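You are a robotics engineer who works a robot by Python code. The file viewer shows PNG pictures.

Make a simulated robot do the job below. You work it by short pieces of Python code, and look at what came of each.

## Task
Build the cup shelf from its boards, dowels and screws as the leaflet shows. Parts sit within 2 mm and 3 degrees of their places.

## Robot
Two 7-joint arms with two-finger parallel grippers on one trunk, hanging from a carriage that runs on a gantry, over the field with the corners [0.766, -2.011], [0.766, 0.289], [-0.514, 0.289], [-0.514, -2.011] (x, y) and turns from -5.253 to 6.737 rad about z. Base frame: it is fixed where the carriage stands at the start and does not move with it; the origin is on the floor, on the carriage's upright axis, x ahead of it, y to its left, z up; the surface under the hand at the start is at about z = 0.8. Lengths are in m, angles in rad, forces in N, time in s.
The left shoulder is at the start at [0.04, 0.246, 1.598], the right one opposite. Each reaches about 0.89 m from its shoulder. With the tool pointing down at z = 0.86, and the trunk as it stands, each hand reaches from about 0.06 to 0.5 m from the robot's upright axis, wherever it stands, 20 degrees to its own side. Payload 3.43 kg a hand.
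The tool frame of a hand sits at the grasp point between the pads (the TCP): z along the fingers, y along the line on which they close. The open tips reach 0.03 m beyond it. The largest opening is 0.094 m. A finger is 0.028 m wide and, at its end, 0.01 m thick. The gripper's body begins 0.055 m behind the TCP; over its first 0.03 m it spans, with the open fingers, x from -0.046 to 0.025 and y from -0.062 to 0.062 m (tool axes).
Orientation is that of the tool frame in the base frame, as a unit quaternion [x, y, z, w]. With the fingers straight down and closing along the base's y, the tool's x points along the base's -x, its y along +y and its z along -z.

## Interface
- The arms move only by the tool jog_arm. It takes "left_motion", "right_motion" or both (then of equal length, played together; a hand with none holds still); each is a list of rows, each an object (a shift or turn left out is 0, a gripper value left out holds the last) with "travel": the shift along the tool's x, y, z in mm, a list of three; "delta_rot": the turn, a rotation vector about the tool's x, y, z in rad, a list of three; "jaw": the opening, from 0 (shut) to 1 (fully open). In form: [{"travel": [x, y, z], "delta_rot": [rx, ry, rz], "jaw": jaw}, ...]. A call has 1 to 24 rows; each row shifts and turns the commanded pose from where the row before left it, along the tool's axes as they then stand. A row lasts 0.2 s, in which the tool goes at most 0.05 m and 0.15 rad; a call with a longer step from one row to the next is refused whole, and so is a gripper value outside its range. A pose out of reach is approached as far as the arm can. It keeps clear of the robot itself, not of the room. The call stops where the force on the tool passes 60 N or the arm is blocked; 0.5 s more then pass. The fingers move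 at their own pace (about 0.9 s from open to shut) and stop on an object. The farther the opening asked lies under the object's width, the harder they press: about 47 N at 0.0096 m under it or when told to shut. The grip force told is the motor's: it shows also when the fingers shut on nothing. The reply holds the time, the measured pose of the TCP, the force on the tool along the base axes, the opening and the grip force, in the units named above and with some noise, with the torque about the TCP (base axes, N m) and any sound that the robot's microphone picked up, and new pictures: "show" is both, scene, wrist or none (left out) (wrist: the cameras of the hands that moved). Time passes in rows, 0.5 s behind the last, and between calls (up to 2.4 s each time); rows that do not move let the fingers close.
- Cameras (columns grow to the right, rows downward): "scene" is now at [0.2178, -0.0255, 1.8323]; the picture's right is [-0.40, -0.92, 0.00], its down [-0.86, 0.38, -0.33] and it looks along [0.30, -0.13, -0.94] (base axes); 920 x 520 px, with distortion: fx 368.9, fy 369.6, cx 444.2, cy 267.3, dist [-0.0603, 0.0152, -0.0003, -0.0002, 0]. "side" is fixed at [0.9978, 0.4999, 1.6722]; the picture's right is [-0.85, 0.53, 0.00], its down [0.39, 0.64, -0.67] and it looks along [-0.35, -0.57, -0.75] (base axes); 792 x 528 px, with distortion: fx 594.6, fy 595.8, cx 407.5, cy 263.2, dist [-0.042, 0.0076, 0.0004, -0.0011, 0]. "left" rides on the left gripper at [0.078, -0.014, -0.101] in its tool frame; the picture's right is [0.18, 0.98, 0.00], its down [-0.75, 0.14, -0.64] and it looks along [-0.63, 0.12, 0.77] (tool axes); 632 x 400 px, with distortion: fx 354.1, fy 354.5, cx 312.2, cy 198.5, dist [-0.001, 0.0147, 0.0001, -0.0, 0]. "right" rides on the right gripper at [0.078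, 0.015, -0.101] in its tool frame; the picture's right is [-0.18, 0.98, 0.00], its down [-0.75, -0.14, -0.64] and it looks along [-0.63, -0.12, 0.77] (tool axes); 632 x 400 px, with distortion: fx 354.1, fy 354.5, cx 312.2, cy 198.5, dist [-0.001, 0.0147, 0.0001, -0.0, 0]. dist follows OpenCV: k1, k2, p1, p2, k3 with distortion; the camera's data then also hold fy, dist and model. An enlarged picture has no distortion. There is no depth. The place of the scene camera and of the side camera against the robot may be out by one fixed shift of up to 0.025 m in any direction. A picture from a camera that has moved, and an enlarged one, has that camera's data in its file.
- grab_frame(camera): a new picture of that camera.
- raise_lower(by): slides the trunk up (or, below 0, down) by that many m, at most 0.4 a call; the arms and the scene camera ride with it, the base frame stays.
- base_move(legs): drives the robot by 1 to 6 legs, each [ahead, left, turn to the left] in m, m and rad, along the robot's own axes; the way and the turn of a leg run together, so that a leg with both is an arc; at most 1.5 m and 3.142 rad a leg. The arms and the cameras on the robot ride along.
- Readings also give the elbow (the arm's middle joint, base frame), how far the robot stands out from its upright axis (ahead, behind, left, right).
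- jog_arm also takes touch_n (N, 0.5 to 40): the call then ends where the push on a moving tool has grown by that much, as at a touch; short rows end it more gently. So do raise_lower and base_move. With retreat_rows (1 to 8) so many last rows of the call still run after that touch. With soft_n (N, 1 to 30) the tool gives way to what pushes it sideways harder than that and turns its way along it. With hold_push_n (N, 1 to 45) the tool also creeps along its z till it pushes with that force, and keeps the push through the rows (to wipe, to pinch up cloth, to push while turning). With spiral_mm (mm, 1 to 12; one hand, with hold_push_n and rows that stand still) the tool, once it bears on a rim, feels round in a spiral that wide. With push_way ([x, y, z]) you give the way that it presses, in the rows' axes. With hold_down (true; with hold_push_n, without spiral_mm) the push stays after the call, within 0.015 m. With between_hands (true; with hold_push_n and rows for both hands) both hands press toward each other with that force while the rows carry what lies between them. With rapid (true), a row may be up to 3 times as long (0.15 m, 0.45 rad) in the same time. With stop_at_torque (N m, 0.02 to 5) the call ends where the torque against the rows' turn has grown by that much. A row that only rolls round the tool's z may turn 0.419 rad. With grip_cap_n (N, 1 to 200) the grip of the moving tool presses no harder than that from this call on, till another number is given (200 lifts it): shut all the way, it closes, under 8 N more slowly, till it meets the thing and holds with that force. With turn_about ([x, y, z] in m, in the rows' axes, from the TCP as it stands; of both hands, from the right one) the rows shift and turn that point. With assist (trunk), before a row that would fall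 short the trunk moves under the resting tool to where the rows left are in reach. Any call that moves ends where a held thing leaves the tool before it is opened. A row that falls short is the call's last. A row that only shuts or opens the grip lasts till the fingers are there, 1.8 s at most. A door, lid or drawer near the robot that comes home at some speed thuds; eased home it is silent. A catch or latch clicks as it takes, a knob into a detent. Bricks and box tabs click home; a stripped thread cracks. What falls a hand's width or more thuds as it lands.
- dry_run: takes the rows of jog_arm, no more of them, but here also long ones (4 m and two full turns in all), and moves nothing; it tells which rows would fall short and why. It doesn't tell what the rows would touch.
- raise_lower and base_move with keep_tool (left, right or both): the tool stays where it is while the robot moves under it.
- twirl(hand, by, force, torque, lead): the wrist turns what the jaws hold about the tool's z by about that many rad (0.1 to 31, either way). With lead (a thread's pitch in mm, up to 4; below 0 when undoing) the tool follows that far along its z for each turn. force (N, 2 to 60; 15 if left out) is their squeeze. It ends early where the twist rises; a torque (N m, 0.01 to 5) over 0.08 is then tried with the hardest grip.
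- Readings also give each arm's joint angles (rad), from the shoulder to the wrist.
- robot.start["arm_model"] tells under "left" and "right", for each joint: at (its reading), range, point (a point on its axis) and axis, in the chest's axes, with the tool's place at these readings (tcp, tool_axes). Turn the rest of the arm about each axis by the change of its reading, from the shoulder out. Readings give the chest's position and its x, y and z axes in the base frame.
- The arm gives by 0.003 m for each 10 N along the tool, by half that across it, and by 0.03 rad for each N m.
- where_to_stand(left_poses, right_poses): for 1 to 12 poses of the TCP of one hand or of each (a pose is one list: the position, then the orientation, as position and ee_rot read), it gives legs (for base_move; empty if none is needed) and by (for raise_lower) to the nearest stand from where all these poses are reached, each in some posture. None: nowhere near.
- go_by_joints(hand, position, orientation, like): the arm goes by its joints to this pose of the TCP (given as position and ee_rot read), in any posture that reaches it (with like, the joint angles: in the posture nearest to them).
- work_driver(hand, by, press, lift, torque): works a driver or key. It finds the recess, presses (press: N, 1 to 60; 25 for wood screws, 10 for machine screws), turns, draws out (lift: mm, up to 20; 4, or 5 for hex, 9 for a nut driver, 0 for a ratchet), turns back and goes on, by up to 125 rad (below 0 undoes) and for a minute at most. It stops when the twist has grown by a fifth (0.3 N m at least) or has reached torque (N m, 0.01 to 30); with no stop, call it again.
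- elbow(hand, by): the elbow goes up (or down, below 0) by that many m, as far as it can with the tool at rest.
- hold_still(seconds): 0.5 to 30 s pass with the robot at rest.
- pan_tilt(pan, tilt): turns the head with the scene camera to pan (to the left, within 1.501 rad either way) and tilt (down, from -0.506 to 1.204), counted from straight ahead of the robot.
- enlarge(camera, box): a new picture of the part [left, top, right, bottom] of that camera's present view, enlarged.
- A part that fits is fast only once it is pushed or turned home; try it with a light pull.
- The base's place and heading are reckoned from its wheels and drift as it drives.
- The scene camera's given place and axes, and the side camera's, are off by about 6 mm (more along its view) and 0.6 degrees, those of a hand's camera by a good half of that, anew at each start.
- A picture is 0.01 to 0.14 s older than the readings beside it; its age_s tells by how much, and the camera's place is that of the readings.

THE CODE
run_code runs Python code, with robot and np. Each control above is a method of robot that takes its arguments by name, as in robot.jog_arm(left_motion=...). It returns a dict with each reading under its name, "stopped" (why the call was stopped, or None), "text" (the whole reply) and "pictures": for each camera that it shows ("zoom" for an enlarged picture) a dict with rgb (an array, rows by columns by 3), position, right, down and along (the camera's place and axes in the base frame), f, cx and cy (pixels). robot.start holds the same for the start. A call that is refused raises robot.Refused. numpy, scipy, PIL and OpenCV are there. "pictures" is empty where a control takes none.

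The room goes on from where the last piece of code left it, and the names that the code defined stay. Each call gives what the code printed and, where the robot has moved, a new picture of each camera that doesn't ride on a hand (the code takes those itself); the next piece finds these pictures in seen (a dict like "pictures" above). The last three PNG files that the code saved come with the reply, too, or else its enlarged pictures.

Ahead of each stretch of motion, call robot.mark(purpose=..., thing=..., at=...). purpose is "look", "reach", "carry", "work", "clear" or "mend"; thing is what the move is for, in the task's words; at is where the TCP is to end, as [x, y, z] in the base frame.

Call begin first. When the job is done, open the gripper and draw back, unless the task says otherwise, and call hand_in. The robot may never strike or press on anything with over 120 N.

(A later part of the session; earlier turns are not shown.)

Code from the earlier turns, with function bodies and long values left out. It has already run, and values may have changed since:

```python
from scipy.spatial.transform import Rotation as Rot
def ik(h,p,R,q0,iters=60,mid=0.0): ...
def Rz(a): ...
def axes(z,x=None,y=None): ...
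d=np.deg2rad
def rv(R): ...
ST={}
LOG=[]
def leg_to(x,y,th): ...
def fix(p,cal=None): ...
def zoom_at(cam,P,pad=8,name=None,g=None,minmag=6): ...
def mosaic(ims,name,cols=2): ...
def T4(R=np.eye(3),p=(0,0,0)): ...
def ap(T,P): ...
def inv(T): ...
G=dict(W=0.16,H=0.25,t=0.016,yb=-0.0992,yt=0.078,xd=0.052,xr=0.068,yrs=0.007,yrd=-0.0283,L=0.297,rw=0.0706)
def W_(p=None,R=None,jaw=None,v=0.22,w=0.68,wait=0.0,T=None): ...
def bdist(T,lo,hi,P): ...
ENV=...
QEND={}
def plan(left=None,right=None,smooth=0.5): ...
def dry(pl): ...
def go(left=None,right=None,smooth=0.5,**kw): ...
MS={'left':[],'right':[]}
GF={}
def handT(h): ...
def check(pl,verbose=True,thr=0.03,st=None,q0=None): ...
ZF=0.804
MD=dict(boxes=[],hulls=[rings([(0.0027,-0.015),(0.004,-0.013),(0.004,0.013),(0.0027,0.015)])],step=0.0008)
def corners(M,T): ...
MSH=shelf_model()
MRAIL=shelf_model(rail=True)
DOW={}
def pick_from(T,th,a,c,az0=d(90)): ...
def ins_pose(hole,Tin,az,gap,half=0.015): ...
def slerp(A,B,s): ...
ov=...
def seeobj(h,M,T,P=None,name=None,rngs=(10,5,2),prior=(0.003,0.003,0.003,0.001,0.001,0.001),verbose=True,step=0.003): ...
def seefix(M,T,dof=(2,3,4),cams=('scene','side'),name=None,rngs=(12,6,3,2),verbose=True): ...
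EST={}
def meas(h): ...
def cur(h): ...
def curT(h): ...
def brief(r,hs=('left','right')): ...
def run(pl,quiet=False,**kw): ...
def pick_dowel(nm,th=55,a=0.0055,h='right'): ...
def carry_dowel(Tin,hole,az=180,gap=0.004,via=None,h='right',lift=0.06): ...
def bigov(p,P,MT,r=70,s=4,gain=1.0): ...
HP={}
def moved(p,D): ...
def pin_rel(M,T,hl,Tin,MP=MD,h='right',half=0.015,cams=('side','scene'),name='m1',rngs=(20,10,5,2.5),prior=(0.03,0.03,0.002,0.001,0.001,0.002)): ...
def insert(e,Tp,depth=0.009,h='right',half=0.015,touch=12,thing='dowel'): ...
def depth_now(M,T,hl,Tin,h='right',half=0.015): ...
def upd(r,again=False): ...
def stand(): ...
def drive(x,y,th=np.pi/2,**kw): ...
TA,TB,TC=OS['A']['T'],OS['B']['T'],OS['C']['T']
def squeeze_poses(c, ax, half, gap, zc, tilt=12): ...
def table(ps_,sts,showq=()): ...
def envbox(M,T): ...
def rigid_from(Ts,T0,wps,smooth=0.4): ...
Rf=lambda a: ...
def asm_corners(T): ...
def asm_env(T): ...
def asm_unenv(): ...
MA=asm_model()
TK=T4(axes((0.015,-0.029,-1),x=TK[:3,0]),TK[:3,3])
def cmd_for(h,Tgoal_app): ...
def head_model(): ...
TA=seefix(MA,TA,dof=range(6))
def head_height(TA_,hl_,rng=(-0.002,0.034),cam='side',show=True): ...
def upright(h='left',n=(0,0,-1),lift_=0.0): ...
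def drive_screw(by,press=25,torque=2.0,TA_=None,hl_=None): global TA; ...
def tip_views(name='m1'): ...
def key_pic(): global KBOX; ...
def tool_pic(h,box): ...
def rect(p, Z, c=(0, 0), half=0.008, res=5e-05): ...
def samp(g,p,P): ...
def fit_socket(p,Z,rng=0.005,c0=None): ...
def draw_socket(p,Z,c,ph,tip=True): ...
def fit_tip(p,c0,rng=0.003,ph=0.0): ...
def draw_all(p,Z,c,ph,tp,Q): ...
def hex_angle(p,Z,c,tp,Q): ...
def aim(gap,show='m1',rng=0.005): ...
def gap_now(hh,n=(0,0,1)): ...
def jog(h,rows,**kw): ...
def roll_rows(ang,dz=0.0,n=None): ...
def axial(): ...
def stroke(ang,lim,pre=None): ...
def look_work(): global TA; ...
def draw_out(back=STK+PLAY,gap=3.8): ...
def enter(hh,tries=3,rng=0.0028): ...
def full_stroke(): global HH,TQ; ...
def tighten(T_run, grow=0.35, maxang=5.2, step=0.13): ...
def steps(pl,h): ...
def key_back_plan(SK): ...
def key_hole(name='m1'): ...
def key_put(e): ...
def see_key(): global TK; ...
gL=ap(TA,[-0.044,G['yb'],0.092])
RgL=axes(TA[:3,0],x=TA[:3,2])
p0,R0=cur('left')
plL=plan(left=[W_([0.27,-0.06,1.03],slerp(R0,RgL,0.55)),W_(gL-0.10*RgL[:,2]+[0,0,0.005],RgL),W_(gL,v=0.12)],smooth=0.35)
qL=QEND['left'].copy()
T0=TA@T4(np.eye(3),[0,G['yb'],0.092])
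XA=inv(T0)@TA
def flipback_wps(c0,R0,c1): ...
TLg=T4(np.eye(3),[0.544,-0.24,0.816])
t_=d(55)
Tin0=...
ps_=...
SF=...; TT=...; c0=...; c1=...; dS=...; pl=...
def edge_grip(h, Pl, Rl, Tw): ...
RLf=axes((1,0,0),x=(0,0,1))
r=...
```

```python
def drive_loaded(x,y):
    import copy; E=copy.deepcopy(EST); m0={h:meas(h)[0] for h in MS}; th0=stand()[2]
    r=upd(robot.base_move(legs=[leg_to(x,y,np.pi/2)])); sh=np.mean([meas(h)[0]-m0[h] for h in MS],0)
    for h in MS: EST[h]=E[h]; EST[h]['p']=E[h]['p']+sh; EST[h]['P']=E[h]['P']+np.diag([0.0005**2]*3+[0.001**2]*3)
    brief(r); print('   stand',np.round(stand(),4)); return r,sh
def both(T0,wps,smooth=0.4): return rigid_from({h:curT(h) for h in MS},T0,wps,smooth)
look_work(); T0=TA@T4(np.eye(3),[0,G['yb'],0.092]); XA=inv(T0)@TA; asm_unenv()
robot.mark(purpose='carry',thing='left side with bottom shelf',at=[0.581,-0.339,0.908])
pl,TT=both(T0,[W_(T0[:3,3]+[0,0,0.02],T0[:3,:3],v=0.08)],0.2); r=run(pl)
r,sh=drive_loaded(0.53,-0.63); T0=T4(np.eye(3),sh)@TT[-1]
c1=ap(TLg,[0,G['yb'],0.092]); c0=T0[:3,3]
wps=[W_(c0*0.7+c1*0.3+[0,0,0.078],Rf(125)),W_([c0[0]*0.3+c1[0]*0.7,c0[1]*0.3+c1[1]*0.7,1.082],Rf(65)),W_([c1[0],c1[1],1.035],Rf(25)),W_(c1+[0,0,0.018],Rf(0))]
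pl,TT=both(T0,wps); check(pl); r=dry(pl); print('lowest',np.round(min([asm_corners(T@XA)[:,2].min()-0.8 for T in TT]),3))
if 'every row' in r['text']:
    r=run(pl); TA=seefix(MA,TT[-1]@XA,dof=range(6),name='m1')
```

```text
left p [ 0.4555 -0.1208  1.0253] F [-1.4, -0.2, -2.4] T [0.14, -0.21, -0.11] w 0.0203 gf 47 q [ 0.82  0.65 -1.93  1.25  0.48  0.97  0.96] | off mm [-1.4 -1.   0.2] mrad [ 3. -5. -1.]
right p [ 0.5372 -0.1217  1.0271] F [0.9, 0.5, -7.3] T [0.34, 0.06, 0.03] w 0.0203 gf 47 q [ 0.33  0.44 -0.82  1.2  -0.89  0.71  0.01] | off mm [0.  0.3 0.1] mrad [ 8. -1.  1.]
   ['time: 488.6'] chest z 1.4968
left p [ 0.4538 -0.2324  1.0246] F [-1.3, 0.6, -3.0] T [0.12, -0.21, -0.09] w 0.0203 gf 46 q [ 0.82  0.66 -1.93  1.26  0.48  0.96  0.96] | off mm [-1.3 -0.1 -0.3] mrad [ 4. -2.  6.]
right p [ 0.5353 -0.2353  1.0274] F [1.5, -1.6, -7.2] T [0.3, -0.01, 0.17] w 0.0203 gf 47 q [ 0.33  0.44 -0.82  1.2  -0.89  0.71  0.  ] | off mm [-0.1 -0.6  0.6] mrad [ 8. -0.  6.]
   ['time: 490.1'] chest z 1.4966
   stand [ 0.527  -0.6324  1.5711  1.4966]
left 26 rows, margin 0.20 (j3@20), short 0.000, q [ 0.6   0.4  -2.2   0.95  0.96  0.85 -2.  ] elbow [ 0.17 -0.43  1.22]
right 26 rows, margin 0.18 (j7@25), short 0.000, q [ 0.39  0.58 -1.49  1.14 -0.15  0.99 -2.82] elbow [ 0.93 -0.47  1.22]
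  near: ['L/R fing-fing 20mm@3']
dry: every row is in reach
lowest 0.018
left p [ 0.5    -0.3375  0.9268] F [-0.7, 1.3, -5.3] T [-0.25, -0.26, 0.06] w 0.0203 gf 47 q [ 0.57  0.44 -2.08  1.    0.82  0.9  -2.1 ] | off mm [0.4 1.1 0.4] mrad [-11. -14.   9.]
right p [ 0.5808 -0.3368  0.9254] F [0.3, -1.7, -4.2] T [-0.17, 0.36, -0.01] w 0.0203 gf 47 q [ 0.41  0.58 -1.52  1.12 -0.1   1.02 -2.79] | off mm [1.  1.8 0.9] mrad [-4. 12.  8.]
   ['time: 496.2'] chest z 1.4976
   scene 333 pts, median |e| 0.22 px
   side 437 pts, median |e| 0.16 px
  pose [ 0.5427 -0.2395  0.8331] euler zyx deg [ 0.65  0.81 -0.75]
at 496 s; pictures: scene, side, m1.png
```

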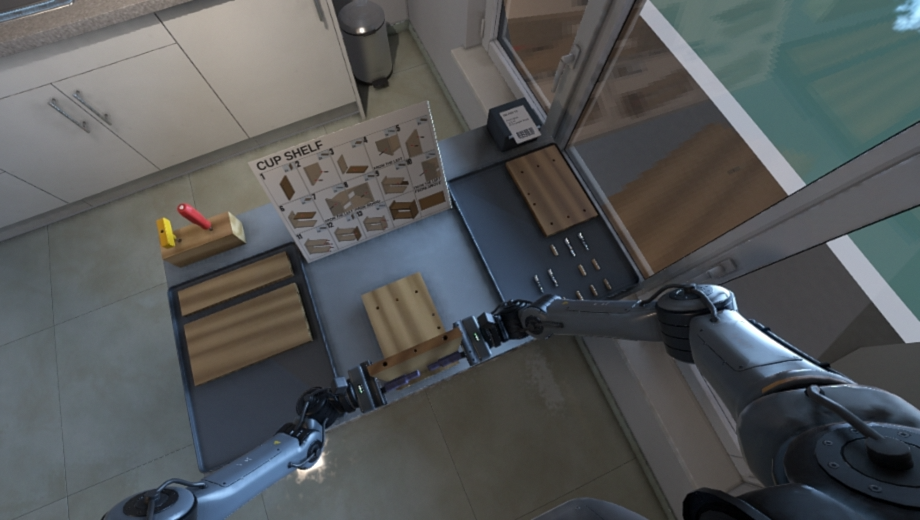

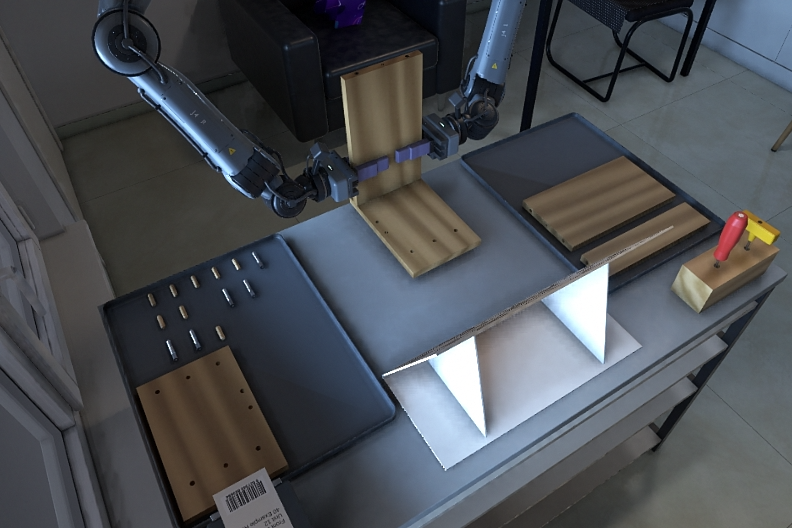

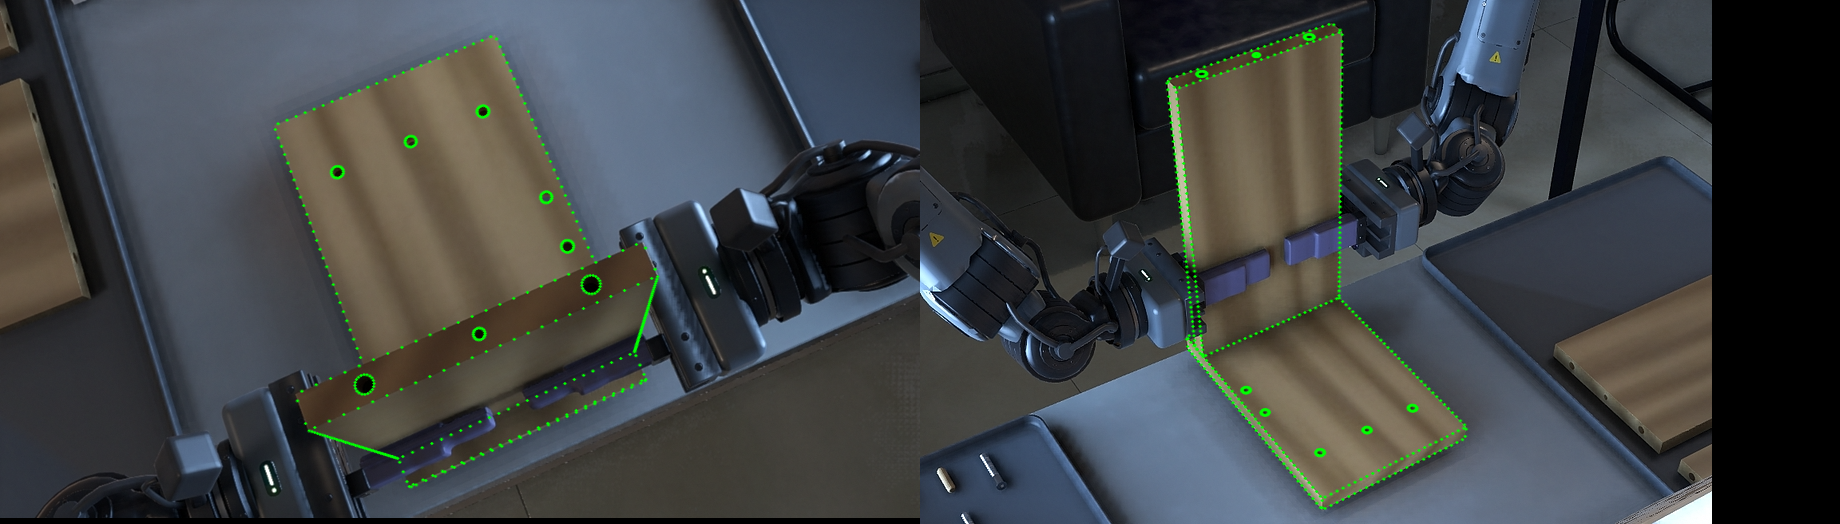

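```python
def set_down(Tnow,Tgoal,pivot,sink=0.0006):
    X=T4(np.eye(3),pivot); T0=Tnow@X; T1=Tgoal@X
    pl,TT=both(T0,[W_(T1[:3,3]+[0,0,0.005],T1[:3,:3],v=0.05),W_(T1[:3,3]-[0,0,sink],v=0.012)],0.2); return run(pl)
r=set_down(TA,TLg,[0,G['yb'],0.092]); TA=seefix(MA,TLg); asm_env(TA)
for l in LOG:
    if 95<l['time']<128: print(l['time'],np.round(l['robot x, y, heading'],3),round(l['chest position'][2],3),'L',np.round(l['left_position'],4),np.round(l['left_ee_rot'],3),l['left_wrist_force'],l['left_grip_width'],'R',np.round(l['right_position'],4),np.round(l['right_ee_rot'],3),l['right_wrist_force'])
```

```text
left p [ 0.4979 -0.3394  0.9083] F [-0.7, -0.9, 6.2] T [-0.32, 0.59, 0.32] w 0.0203 gf 47 q [ 0.49  0.37 -2.    0.83  0.82  1.01 -2.09] | off mm [-0.5  0.5  1.6] mrad [-9. -9. 10.]
right p [ 0.5793 -0.3397  0.9074] F [-0.3, -3.7, 0.9] T [-0.23, -0.65, -0.21] w 0.0203 gf 47 q [ 0.42  0.54 -1.59  1.05  0.01  1.03 -2.73] | off mm [0.7 1.1 1.3] mrad [-5. 11.  7.]
   ['time: 497.5'] chest z 1.4974
   scene 290 pts, median |e| 0.20 px
   side 436 pts, median |e| 0.22 px
  pose [ 0.5434 -0.2397  0.816 ] euler zyx deg [-0.02  0.    0.  ]
95.2 [ 0.178 -0.573  1.569] 1.44 L [-0.0623 -0.2739  0.9678] [-0.707  0.707  0.     0.001] [-0.4, -0.6, 0.0] 0.0938 R [ 0.3123 -0.3217  0.8879] [ 0.95   0.008 -0.312 -0.012] [0.1, 0.3, -0.5]
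95.2 [ 0.178 -0.573  1.569] 1.44 L [-0.0623 -0.2738  0.9678] [-0.707  0.707 -0.     0.001] [-0.4, -0.6, 0.0] 0.0938 R [ 0.3123 -0.3217  0.8879] [ 0.95   0.008 -0.312 -0.012] [0.1, 0.3, -0.5]
95.7 [ 0.178 -0.573  1.569] 1.44 L [-0.0628 -0.2739  0.9678] [-0.707  0.707 -0.     0.001] [0.4, -0.1, -0.2] 0.0938 R [ 0.3129 -0.322   0.8878] [ 0.95   0.008 -0.312 -0.012] [-0.4, 1.0, -0.8]
99.2 [ 0.178 -0.573  1.569] 1.44 L [ 0.0427 -0.2672  0.9496] [0.707 0.699 0.074 0.074] [-0.2, -0.1, -0.1] 0.0938 R [ 0.313  -0.3218  0.8878] [ 0.95   0.008 -0.312 -0.012] [0.4, -0.4, 0.1]
102.5 [ 0.178 -0.573  1.569] 1.44 L [ 0.0431 -0.2671  0.9496] [0.706 0.7   0.074 0.074] [-0.7, -0.6, -0.4] 0.0938 R [ 0.2734 -0.2706  0.9493] [ 0.708  0.698 -0.074 -0.074] [-0.3, -0.4, -0.3]
103.9 [ 0.178 -0.573  1.569] 1.371 L [ 0.0433 -0.2671  0.8811] [0.706 0.7   0.075 0.073] [0.0, 0.4, 0.5] 0.0938 R [ 0.2722 -0.2689  0.8811] [ 0.709  0.697 -0.075 -0.076] [0.3, 0.8, 0.0]
105.7 [ 0.178 -0.573  1.569] 1.371 L [ 0.0438 -0.2691  0.8508] [0.71  0.696 0.074 0.074] [0.2, 0.3, -0.2] 0.0938 R [ 0.2704 -0.2711  0.8511] [ 0.705  0.701 -0.075 -0.073] [-0.4, 0.0, 0.7]
107.1 [ 0.178 -0.573  1.569] 1.371 L [ 0.0496 -0.2684  0.8492] [0.708 0.701 0.061 0.063] [-17.4, 0.4, 1.4] 0.0939 R [ 0.2645 -0.2714  0.8478] [ 0.708  0.701 -0.062 -0.062] [18.0, -0.7, -0.1]
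108.6 [ 0.178 -0.573  1.569] 1.371 L [ 0.0501 -0.2696  0.8712] [0.709 0.7   0.062 0.064] [-19.0, 0.0, -2.0] 0.0939 R [ 0.2646 -0.2725  0.8685] [ 0.708  0.701 -0.063 -0.062] [18.5, 0.6, -3.6]
111.5 [ 0.178 -0.573  1.569] 1.371 L [-0.046  -0.2684  0.8651] [0.709 0.702 0.048 0.051] [-7.1, 0.6, 2.8] 0.0938 R [ 0.1417 -0.2699  0.8607] [ 0.708  0.699 -0.07  -0.071] [18.3, -4.7, 27.4]
113.1 [ 0.178 -0.573  1.569] 1.369 L [-0.0715 -0.2676  0.8764] [0.71  0.7   0.052 0.055] [-1.3, 0.8, -0.6] 0.0938 R [ 0.1514 -0.2726  0.9016] [ 0.705  0.697 -0.094 -0.094] [0.8, 0.0, -0.2]
116.9 [ 0.178 -0.573  1.569] 1.369 L [-0.0574 -0.2684  0.826 ] [0.515 0.512 0.482 0.49 ] [0.3, 0.7, -0.6] 0.0472 R [ 0.4099 -0.3288  0.9512] [ 0.     0.709 -0.001 -0.705] [-0.3, -0.4, -0.1]
118.0 [ 0.178 -0.573  1.569] 1.369 L [-0.0574 -0.2686  0.8255] [0.515 0.512 0.482 0.49 ] [-0.8, 0.0, 0.5] 0.0202 R [ 0.4099 -0.3288  0.9512] [ 0.     0.71  -0.001 -0.705] [-0.2, -0.9, 0.1]
120.2 [ 0.178 -0.573  1.569] 1.498 L [-0.0588 -0.2683  0.9558] [0.516 0.513 0.482 0.489] [-0.9, 0.8, -5.3] 0.0202 R [ 0.4096 -0.329   1.0807] [ 0.     0.709 -0.001 -0.705] [0.7, 0.2, 0.4]
125.1 [ 0.178 -0.573  1.569] 1.502 L [ 0.1907 -0.2008  1.1293] [ 1.    -0.003  0.003 -0.001] [-0.3, 0.0, -5.4] 0.0202 R [ 0.4098 -0.3292  1.0808] [ 0.     0.71  -0.002 -0.705] [-0.4, -1.3, 0.2]
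127.7 [ 0.526 -0.701  1.569] 1.5 L [ 0.5394 -0.3303  1.1284] [ 1.    -0.001  0.003 -0.001] [0.3, -0.3, -4.9] 0.0202 R [ 0.7585 -0.4578  1.0803] [-0.002  0.707  0.001 -0.707] [-0.1, -0.1, 0.2]
127.7 [ 0.527 -0.701  1.569] 1.5 L [ 0.5394 -0.3305  1.1284] [ 1.    -0.001  0.003 -0.001] [0.3, -0.3, -4.9] 0.0202 R [ 0.7586 -0.4578  1.0803] [-0.002  0.707  0.001 -0.707] [-0.1, -0.1, 0.2]
at 498 s; pictures: scene, side, 1280_zoom.png, 1282_zoom.png
```

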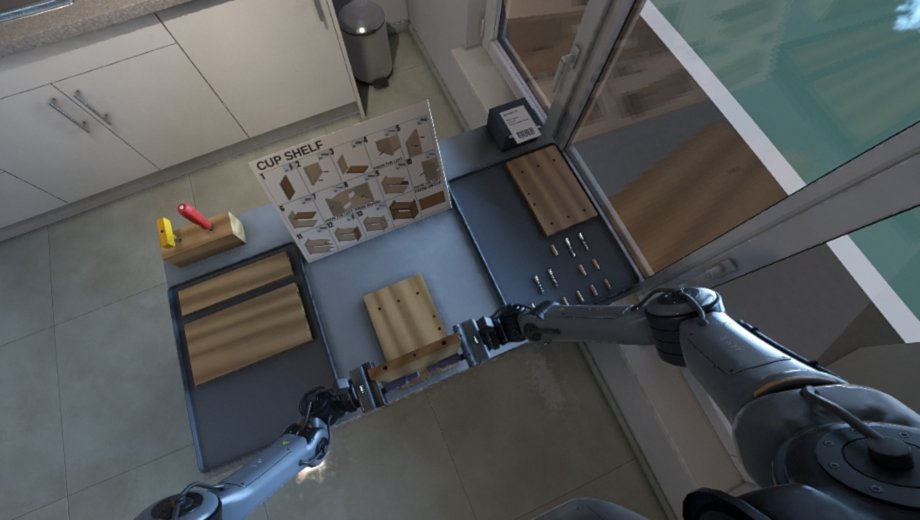

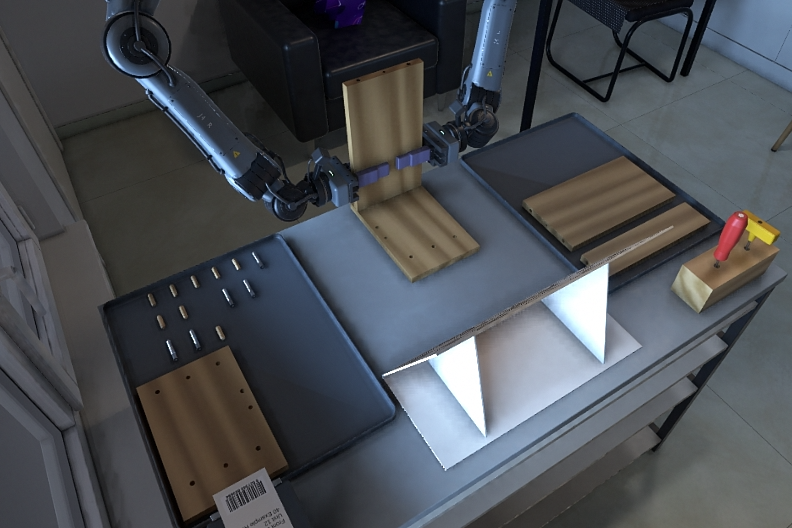

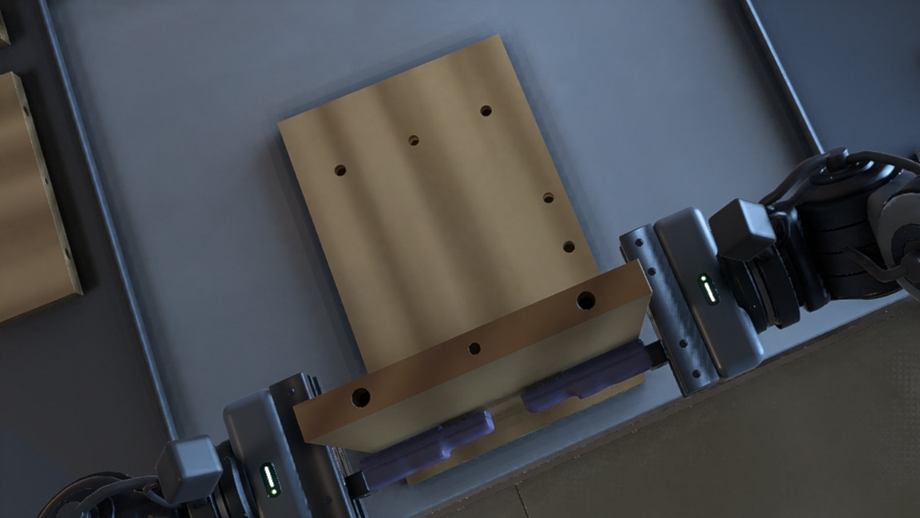

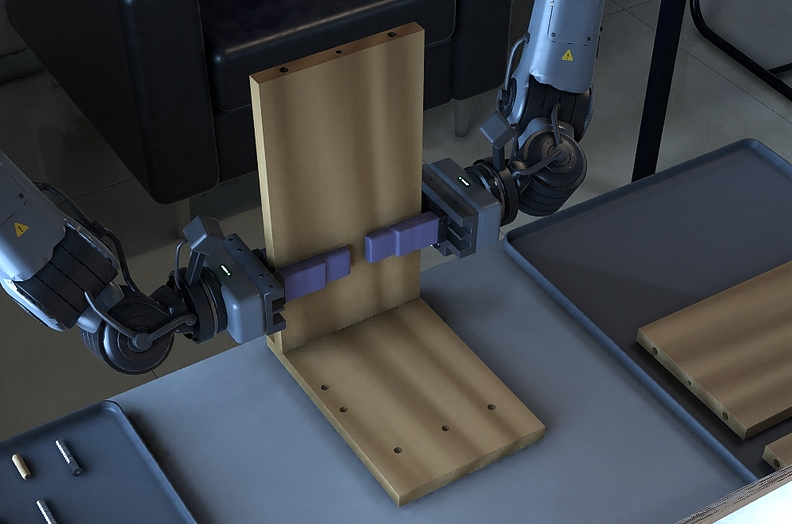

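```python
TB=seefix(MSH,TB); TC=seefix(MRAIL,TC); ENV['shB']=envbox(MSH,TB); ENV['rail']=envbox(MRAIL,TC)
sq=squeeze_poses(TB[:3,3],TB[:3,2]*np.sign(TB[0,2]),G['L']/2,0.003,ZF+0.003); sq={h:(p,R@Rz(np.pi)) for h,(p,R) in sq.items()}; print(sq)
def dowel_hover(nm,th=55): return pick_from(DOW[nm]['T'],d(th),0.0055,0.006)
ph,Rh=dowel_hover('f3'); pr,Rr=cur('right'); pL,RL=cur('left'); park=np.array([0.31,-0.32,1.03])
wR=[W_(jaw=0.45,wait=0.4),W_(pr+[0.10,0,0.01],v=0.2),W_([0.83,-0.29,0.93],slerp(Rr,Rh,0.45),jaw=0.28),W_(ph+[-0.02,-0.015,0.04],slerp(Rr,Rh,0.92)),W_(ph+[0,0,0.012],Rh,v=0.15),W_(ph,v=0.05)]
wL=[W_(jaw=0.45,wait=0.4),W_(pL+[-0.10,0,0.01],v=0.2),W_(park+[0.02,0,-0.03],slerp(RL,sq['left'][1],0.6),jaw=1.0),W_(park,sq['left'][1])]
pl=plan(left=wL,right=wR,smooth=0.35); check(pl); dry(pl)
SB=[0.18,-0.393,np.pi/2,1.37]
qb={h:ik(h,Rz(SB[2]).T@(sq[h][0]-[SB[0],SB[1],SB[3]]),Rz(SB[2]).T@sq[h][1],np.array([0.75,0.68,-1.42,1.95,-1.22,-0.63,-0.53]))[0] for h in MS}
check({h:[sq[h]+(1.0,)] for h in MS},st=SB,q0=qb,thr=0.1)
```

```text
scene 218 pts, median |e| 0.19 px
   side 231 pts, median |e| 0.21 px
  pose [ 0.1602 -0.0891  0.812 ] euler zyx deg [89.32  0.   90.  ]
   scene 140 pts, median |e| 0.33 px
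   side 120 pts, median |e| 0.84 px
  pose [0.1619 0.0509 0.812 ] euler zyx deg [89.31  0.   90.  ]
{'left': (array([ 0.0484, -0.0878,  0.8461]), array([[ 0.0119,  0.9781,  0.2079],
       [ 0.9999, -0.0117, -0.0025],
       [-0.    ,  0.2079, -0.9781]])), 'right': (array([ 0.2719, -0.0905,  0.8461]), array([[ 0.0119,  0.9781, -0.2079],
       [ 0.9999, -0.0117,  0.0025],
       [ 0.    , -0.2079, -0.9781]]))}
left 21 rows, margin 0.24 (j3@10), short 0.000, q [ 1.3   0.99 -2.03  2.11 -0.84 -0.34 -0.63] elbow [ 0.01 -0.39  1.43]
right 21 rows, margin 0.28 (j7@0), short 0.000, q [-0.01  0.79 -0.94  1.09  0.44  0.02 -2.03] elbow [ 1.   -0.58  1.24]
  near: ['right fing-trayR 6mm@19', 'right body-shA 9mm@0', 'right fing-table 10mm@19', 'right fing-shA 10mm@0', 'left fing-shA 11mm@0', 'left body-shA 19mm@0', 'L/R fing-fing 20mm@1', 'right body-trayR 29mm@19']
dry: every row is in reach
left 1 rows, margin 0.39 (j5@0), short 0.000, q [ 0.7   0.76 -1.41  1.91 -1.08 -0.6  -0.72] elbow [-0.28 -0.18  1.17]
right 1 rows, margin 0.35 (j5@0), short 0.000, q [ 0.71  0.65 -1.42  1.88 -1.12 -0.65 -0.62] elbow [ 0.61 -0.16  1.15]
  near: ['left fing-shB -8mm@0', 'right fing-shB -8mm@0', 'left fing-trayL 6mm@0', 'right fing-trayL 6mm@0', 'left fing-table 10mm@0', 'right fing-table 10mm@0', 'right fing-rimL2 31mm@0', 'left fing-rimL1 31mm@0', 'right body-rimL2 71mm@0', 'left body-rimL1 71mm@0', 'right cam-leaflet 72mm@0', 'right body-shB 73mm@0', 'left body-shB 73mm@0', 'left body-trayL 83mm@0', 'right body-trayL 83mm@0', 'right body-table 87mm@0', 'left body-table 87mm@0', 'right fing-rail 90mm@0', 'left fing-rail 90mm@0', 'right upper-shA 99mm@0']
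at 498 s; pictures: scene, side, 1287_zoom.png, 1289_zoom.png, 1291_zoom.png
```

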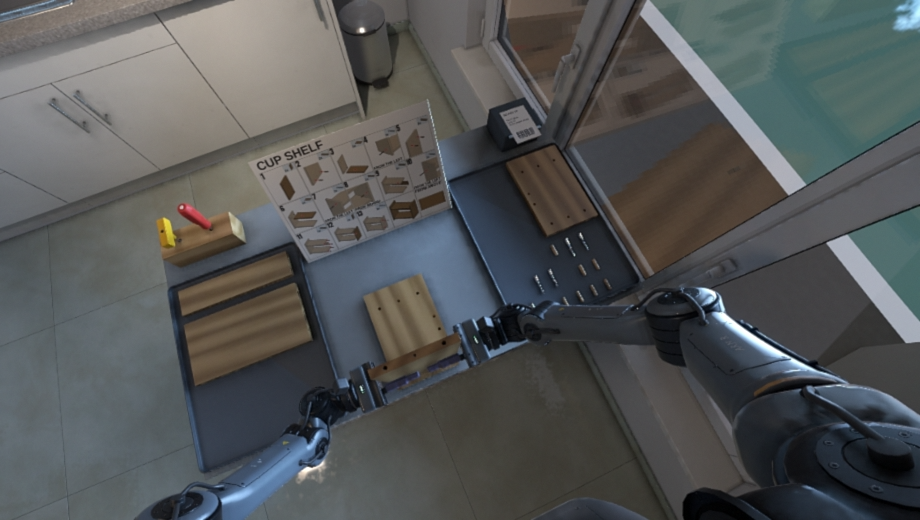

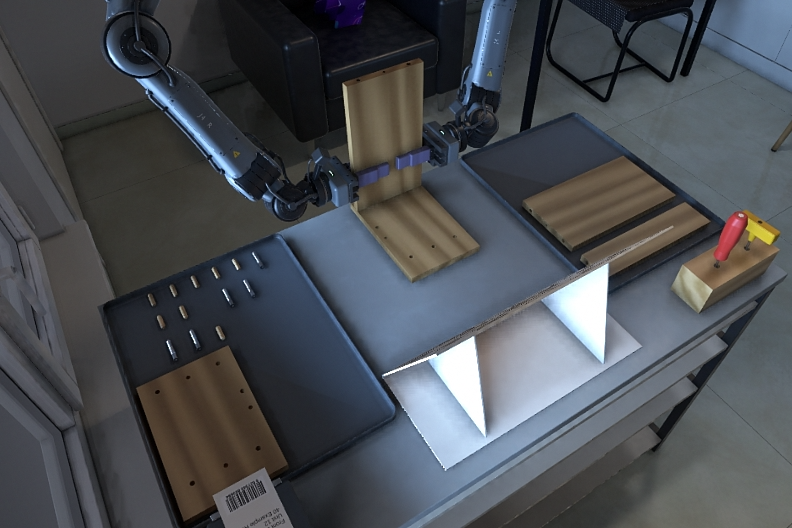

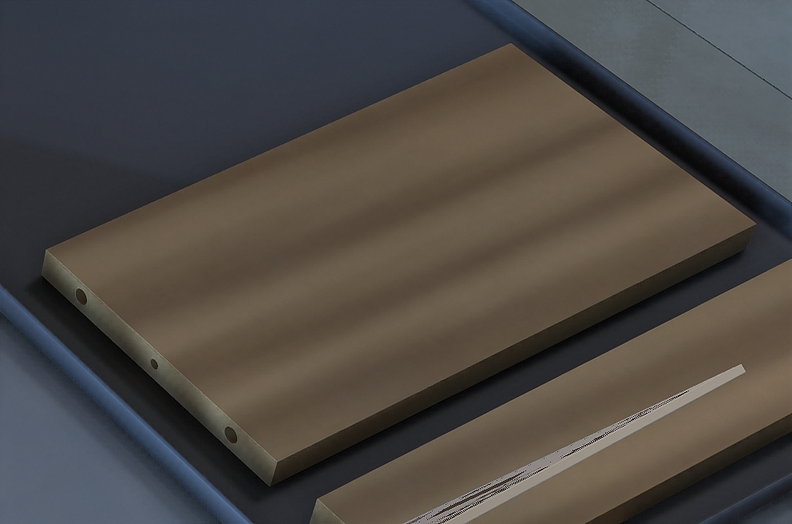

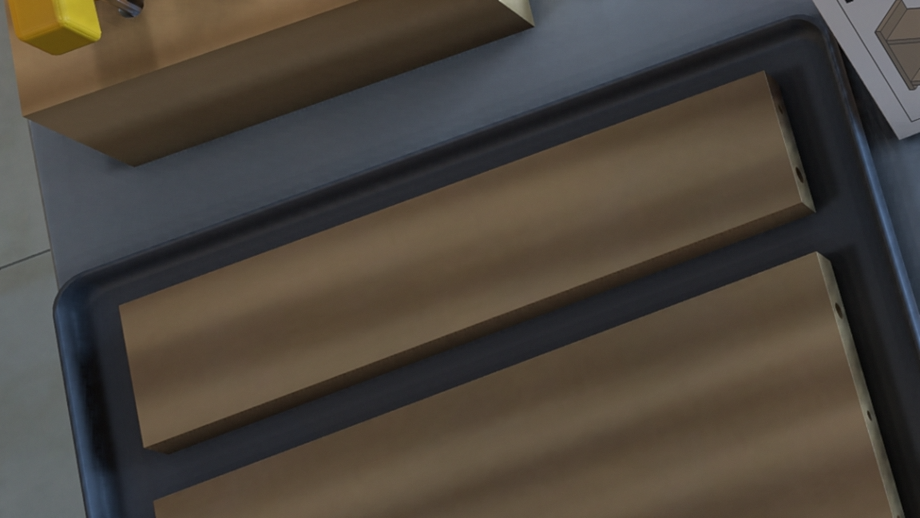

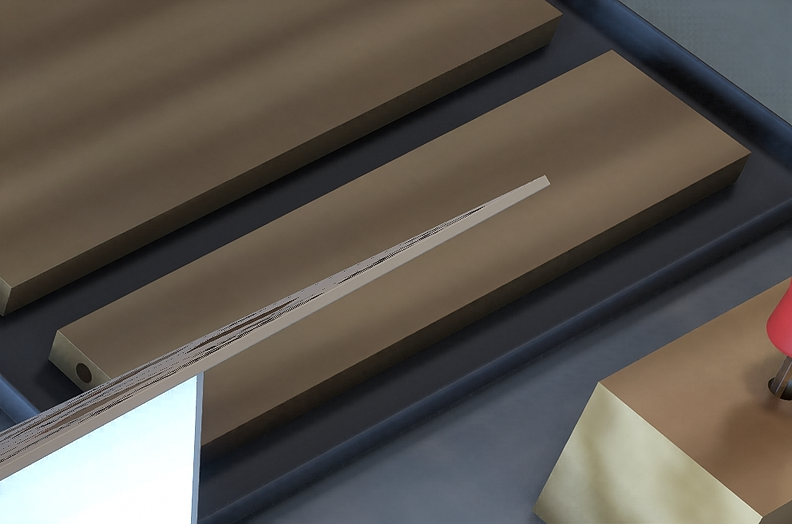

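```python
robot.mark(purpose='reach',thing='dowel',at=[float(v) for v in ph])
r=run(pl); TA=seefix(MA,TA); asm_env(TA)
Tin=None
if not r['stopped']:
    Tin=pick_dowel('f3'); print(Tin)
    p=zoom_at('right',corners(MD,DOW['f3']['T']),25,g=GF['right']); mosaic([ov(p,(MD,handT('right')@Tin if Tin is not None else DOW['f3']['T']))],'m1',1)
```

```text
left p [ 0.3094 -0.3183  1.0295] F [-0.2, 0.6, -0.3] T [0.02, 0.04, -0.03] w 0.0939 gf 0 q [ 1.27  1.   -1.98  2.11 -0.86 -0.35 -0.64] | off mm [-0.6  1.7 -0.5] mrad [ 5. -4.  4.]
right p [ 0.9778 -0.214   0.8413] F [1.8, -0.7, 0.3] T [0.01, -0.01, -0.02] w 0.0263 gf 0 q [-0.02  0.79 -0.9   1.1   0.43  0.03 -2.06] | off mm [-0.3  5.   2.6] mrad [10.  2.  5.]
   ['time: 503.6'] chest z 1.4961
   scene 349 pts, median |e| 0.23 px
   side 473 pts, median |e| 0.20 px
  pose [ 0.5436 -0.2388  0.816 ] euler zyx deg [0.07 0.   0.  ]
   right 42 pts, median |e| 0.04 px
  pose [ 0.9782 -0.1923  0.808 ] euler zyx deg [ -0.16   0.   -90.  ]
aim [ 0.9779 -0.2191  0.8327] from [ 0.9779 -0.2144  0.8408]
right p [ 0.978  -0.2173  0.8326] F [0.7, -0.5, 0.5] T [0.05, 0.01, -0.02] w 0.0263 gf 0 q [-0.02  0.77 -0.91  1.07  0.42  0.04 -2.06] | off mm [0.1 1.8 2.9] mrad [-1. -1.  7.]
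   ['time: 505.4', "stopped in row 6 (right hand): the force on the tool changed by as much as was asked; the commanded pose now lies on the row's line, as far along as the tool got"] chest z 1.4961
   right 56 pts, median |e| 0.07 px
  pose [ 0.9781 -0.192   0.808 ] euler zyx deg [ -0.04   0.   -90.  ]
a 6.9 mm, lateral -0.8 mm, corner z 0.8042
right p [ 0.9777 -0.2174  0.8326] F [0.2, 0.1, 1.1] T [0.02, -0.01, -0.01] w 0.0066 gf 29 q [-0.02  0.77 -0.9   1.07  0.42  0.04 -2.06] | off mm [-0.3 -0.1 -0. ] mrad [ 1.  2. -6.]
   ['time: 506.5'] chest z 1.4961
[[ 0.     -0.8192  0.5736 -0.0063]
 [ 1.      0.      0.      0.    ]
 [ 0.      0.5736  0.8192  0.0345]
 [ 0.      0.      0.      1.    ]]
at 507 s; pictures: scene, side, m1.png
```

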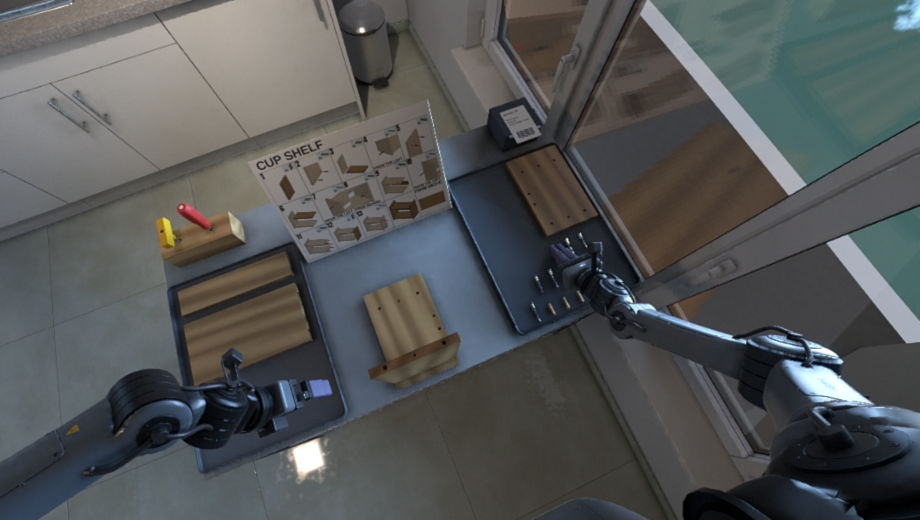

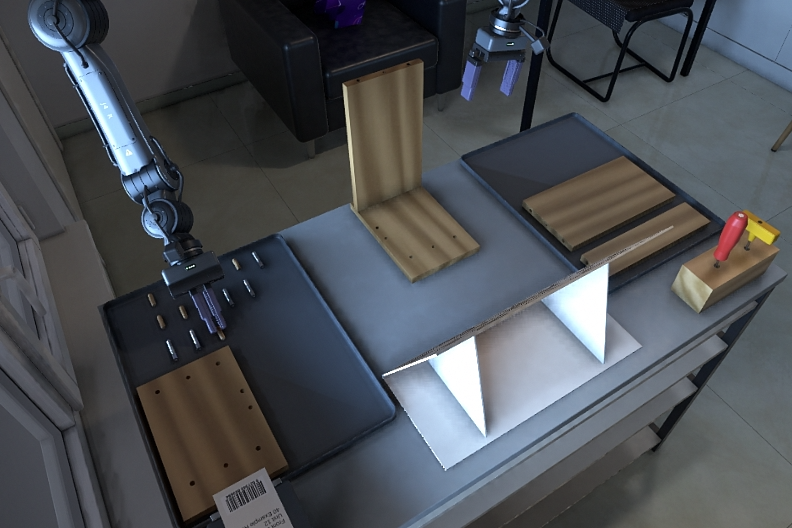

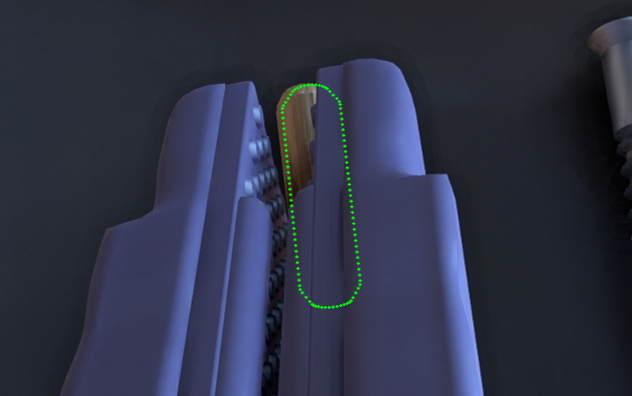

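```python
hl=[-G['xd'],G['yt'],0]
ok=carry_dowel(Tin,ap(TA,hl),via=[([0.78,-0.19,0.91],0.6)])
if ok: e,Tin,Tp=pin_rel(MA,TA,hl,Tin)
```

```text
right 21 rows, margin 0.36 (j2@20), short 0.000, q [ 0.47 -0.04 -0.34  0.61 -0.89 -0.6  -0.54] elbow [ 0.75 -0.41  1.21]
  near: ['right held-sideL 4mm@20', 'right held-trayR 8mm@0', 'right fing-trayR 8mm@0', 'right fing-sideL 11mm@20', 'right held-table 12mm@0', 'right fing-table 12mm@0']
dry: every row is in reach
right p [ 0.5166 -0.1594  0.8595] F [0.8, -0.3, 0.2] T [0.0, -0.02, 0.01] w 0.0066 gf 29 q [ 0.48 -0.04 -0.36  0.61 -0.89 -0.59 -0.52] | off mm [ 0.1  1.5 -0.1] mrad [ 0. -2. -1.]
   ['time: 511.0'] chest z 1.4958
   stage 1 dx -0.9 dz 0.0
hole - tip mm [-3.21 -1.22 -5.23] axis [ 0.0528 -0.014  -0.9985] apparent shift [-0.6  0.8  0.5]
at 511 s; pictures: scene, side, m1.png
```

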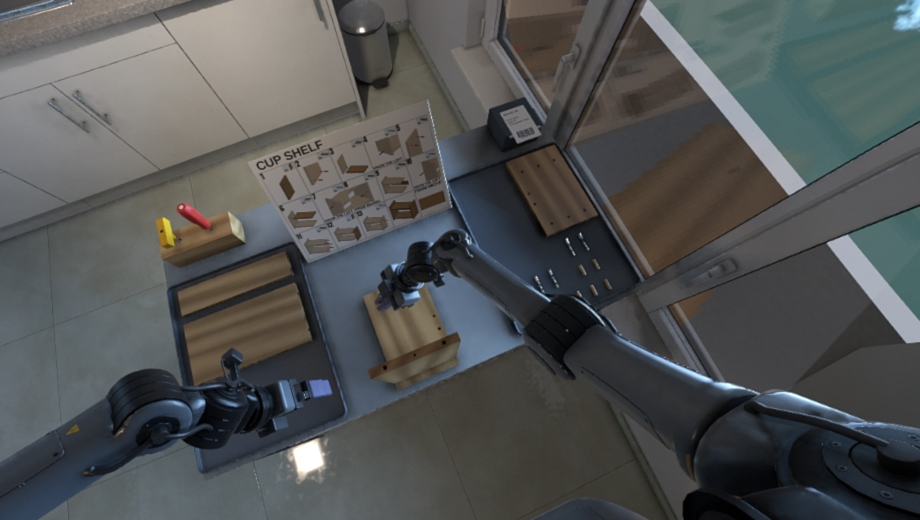

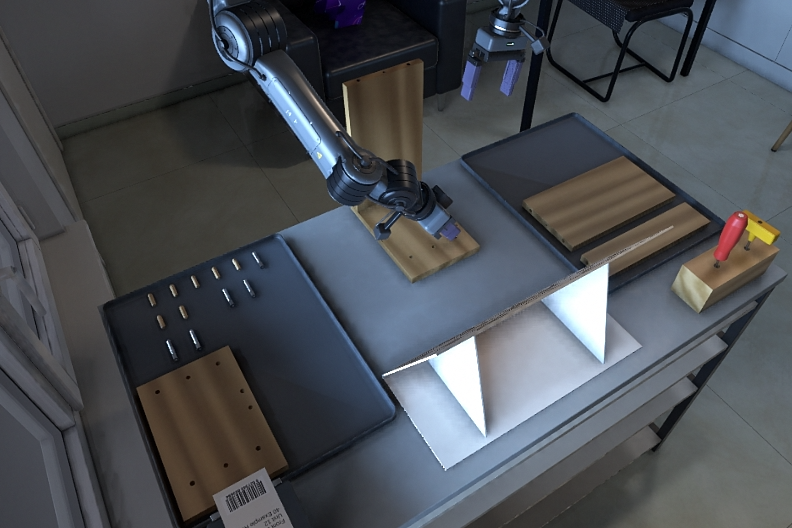

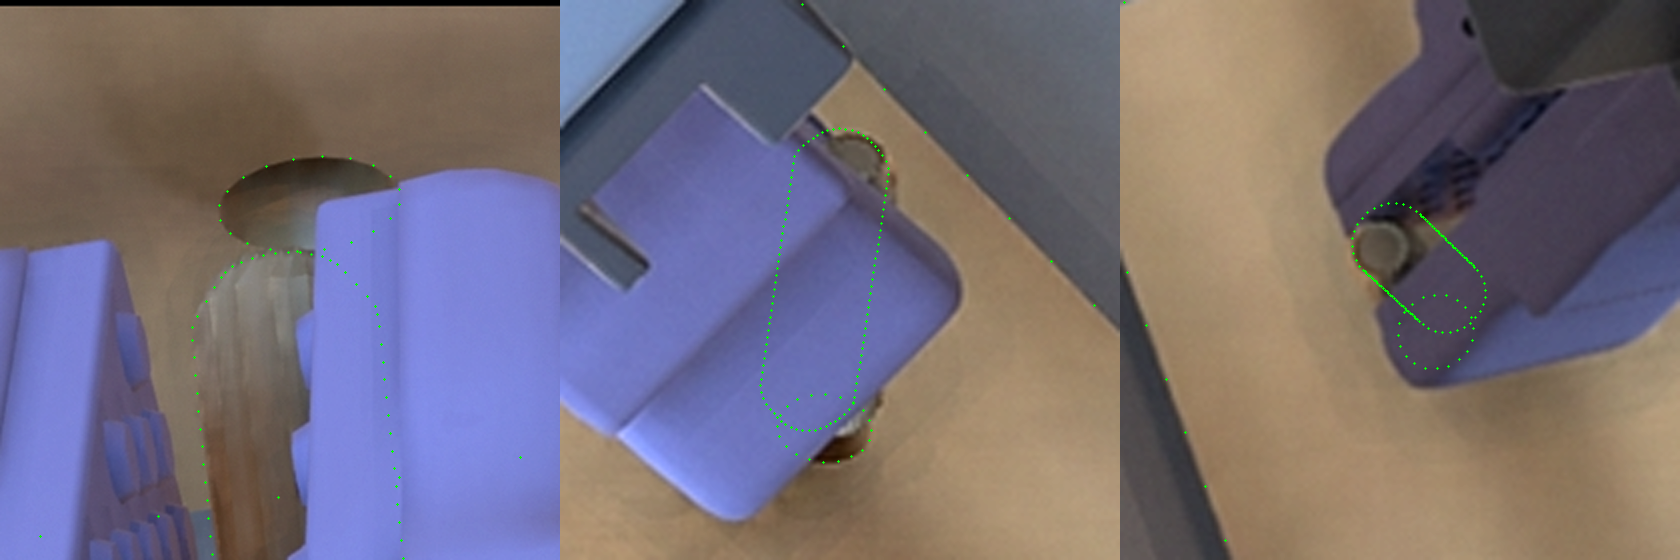

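```python
def dowel_in(th,aa):
    t_=d(th); ut=np.array([np.cos(t_),0,np.sin(t_)]); up=np.array([np.sin(t_),0,-np.cos(t_)])
    return T4(axes(ut,x=(0,1,0)),np.array([-0.014,0,0.03])+up*0.0037+ut*(0.015-aa))
def pin_views(M,T,hl,Tin,h='right',half=0.015,MP=MD):
    Ta,pics=seeobj(h,M,T,P=[ap(T,hl)],verbose=False,rngs=(14,7,3,2)); D=T@inv(Ta); Tha=D@handT(h); HP[(h,ST['time'])]=Tha
    Tp=Tha@Tin; P=np.vstack([corners(MP,Tp),ap(T,hl)]); ph=moved(zoom_at(h,ap(inv(D),ap(Tp,[[0,0,half],[0,0,half-0.012]])),25,g=GF[h]),D)
    return Tha,[ph]+[fix(zoom_at(c,P,5)) for c in ('side','scene')],P
def pin_show(ps_,P,Tp,M,T,name='m1',MP=MD,half=0.015):
    mosaic([bigov(ps_[0],ap(Tp,[0,0,half]),[(MP,Tp),(M,T)],r=140,s=2,gain=1.3)]+[bigov(p,P,[(MP,Tp),(M,T)],gain=1.5) for p in ps_[1:]],name,3)
Tin=dowel_in(55,0.0069); Tha,ps_,P=pin_views(MA,TA,hl,Tin); Tp=Tha@Tin; pin_show(ps_,P,Tp,MA,TA); print(1000*(ap(TA,hl)-ap(Tp,[0,0,0.015])),Tp[:3,2])
```

```text
[-0.2712 -0.9802 -3.6965] [ 0.0048 -0.0012 -1.    ]
at 511 s; pictures: m1.png
```

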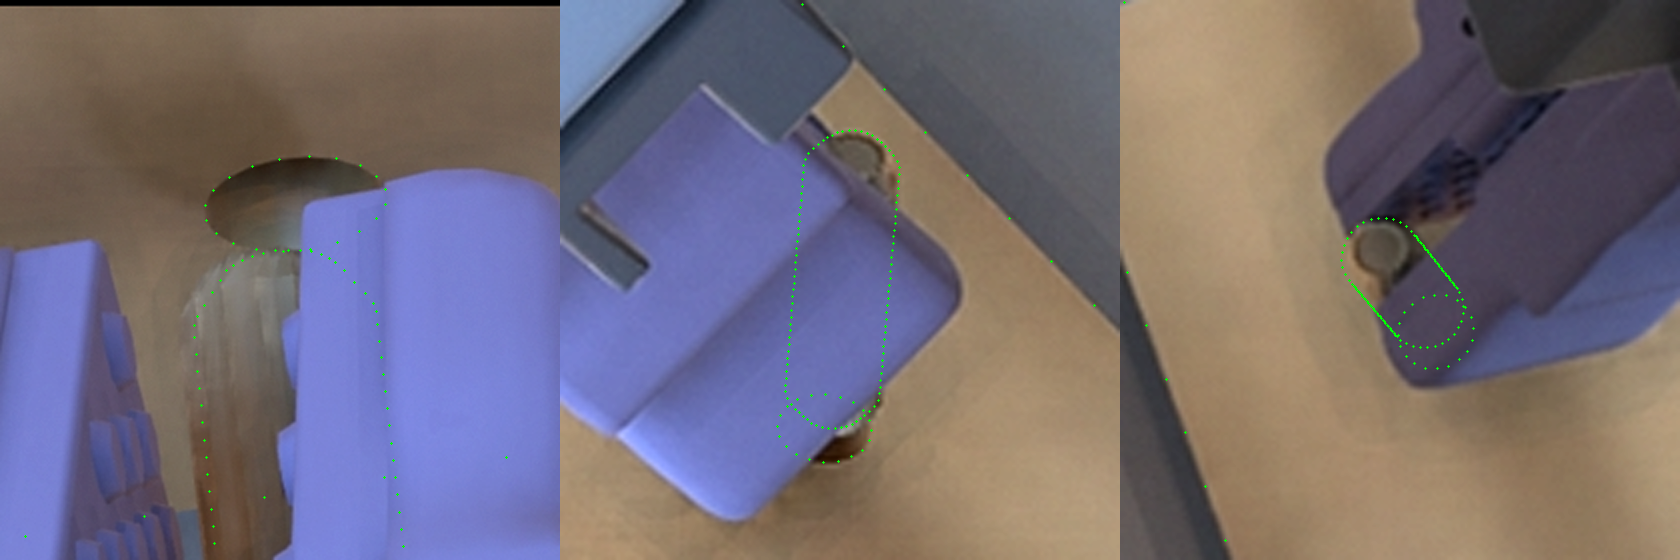

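```python
Tin[1,3]=-0.0006; Tp=Tha@Tin; e=ap(TA,hl)-ap(Tp,[0,0,0.015]); print(e*1000)
r=insert(e,Tp,depth=0.0075); e1,fc,pz=depth_now(MA,TA,hl,Tin)
print('depth',e1[2]); mosaic([pz],'m1',1)
```

```text
[-0.2678 -1.5802 -3.6958]
right p [ 0.5167 -0.1619  0.8504] F [2.9, -0.9, 7.3] T [-0.06, 0.1, 0.02] w 0.0066 gf 29 q [ 0.5  -0.04 -0.37  0.54 -0.86 -0.55 -0.57] | off mm [ 0.2 -0.6  2.2] mrad [5. 6. 2.]
   ['time: 513.2'] chest z 1.4959
hole - tip mm [ 0.25 -0.25  4.95] front corner from hole [19.1 -0.4  1.9]
depth 0.004946270944819142
at 513 s; pictures: scene, side, m1.png
```

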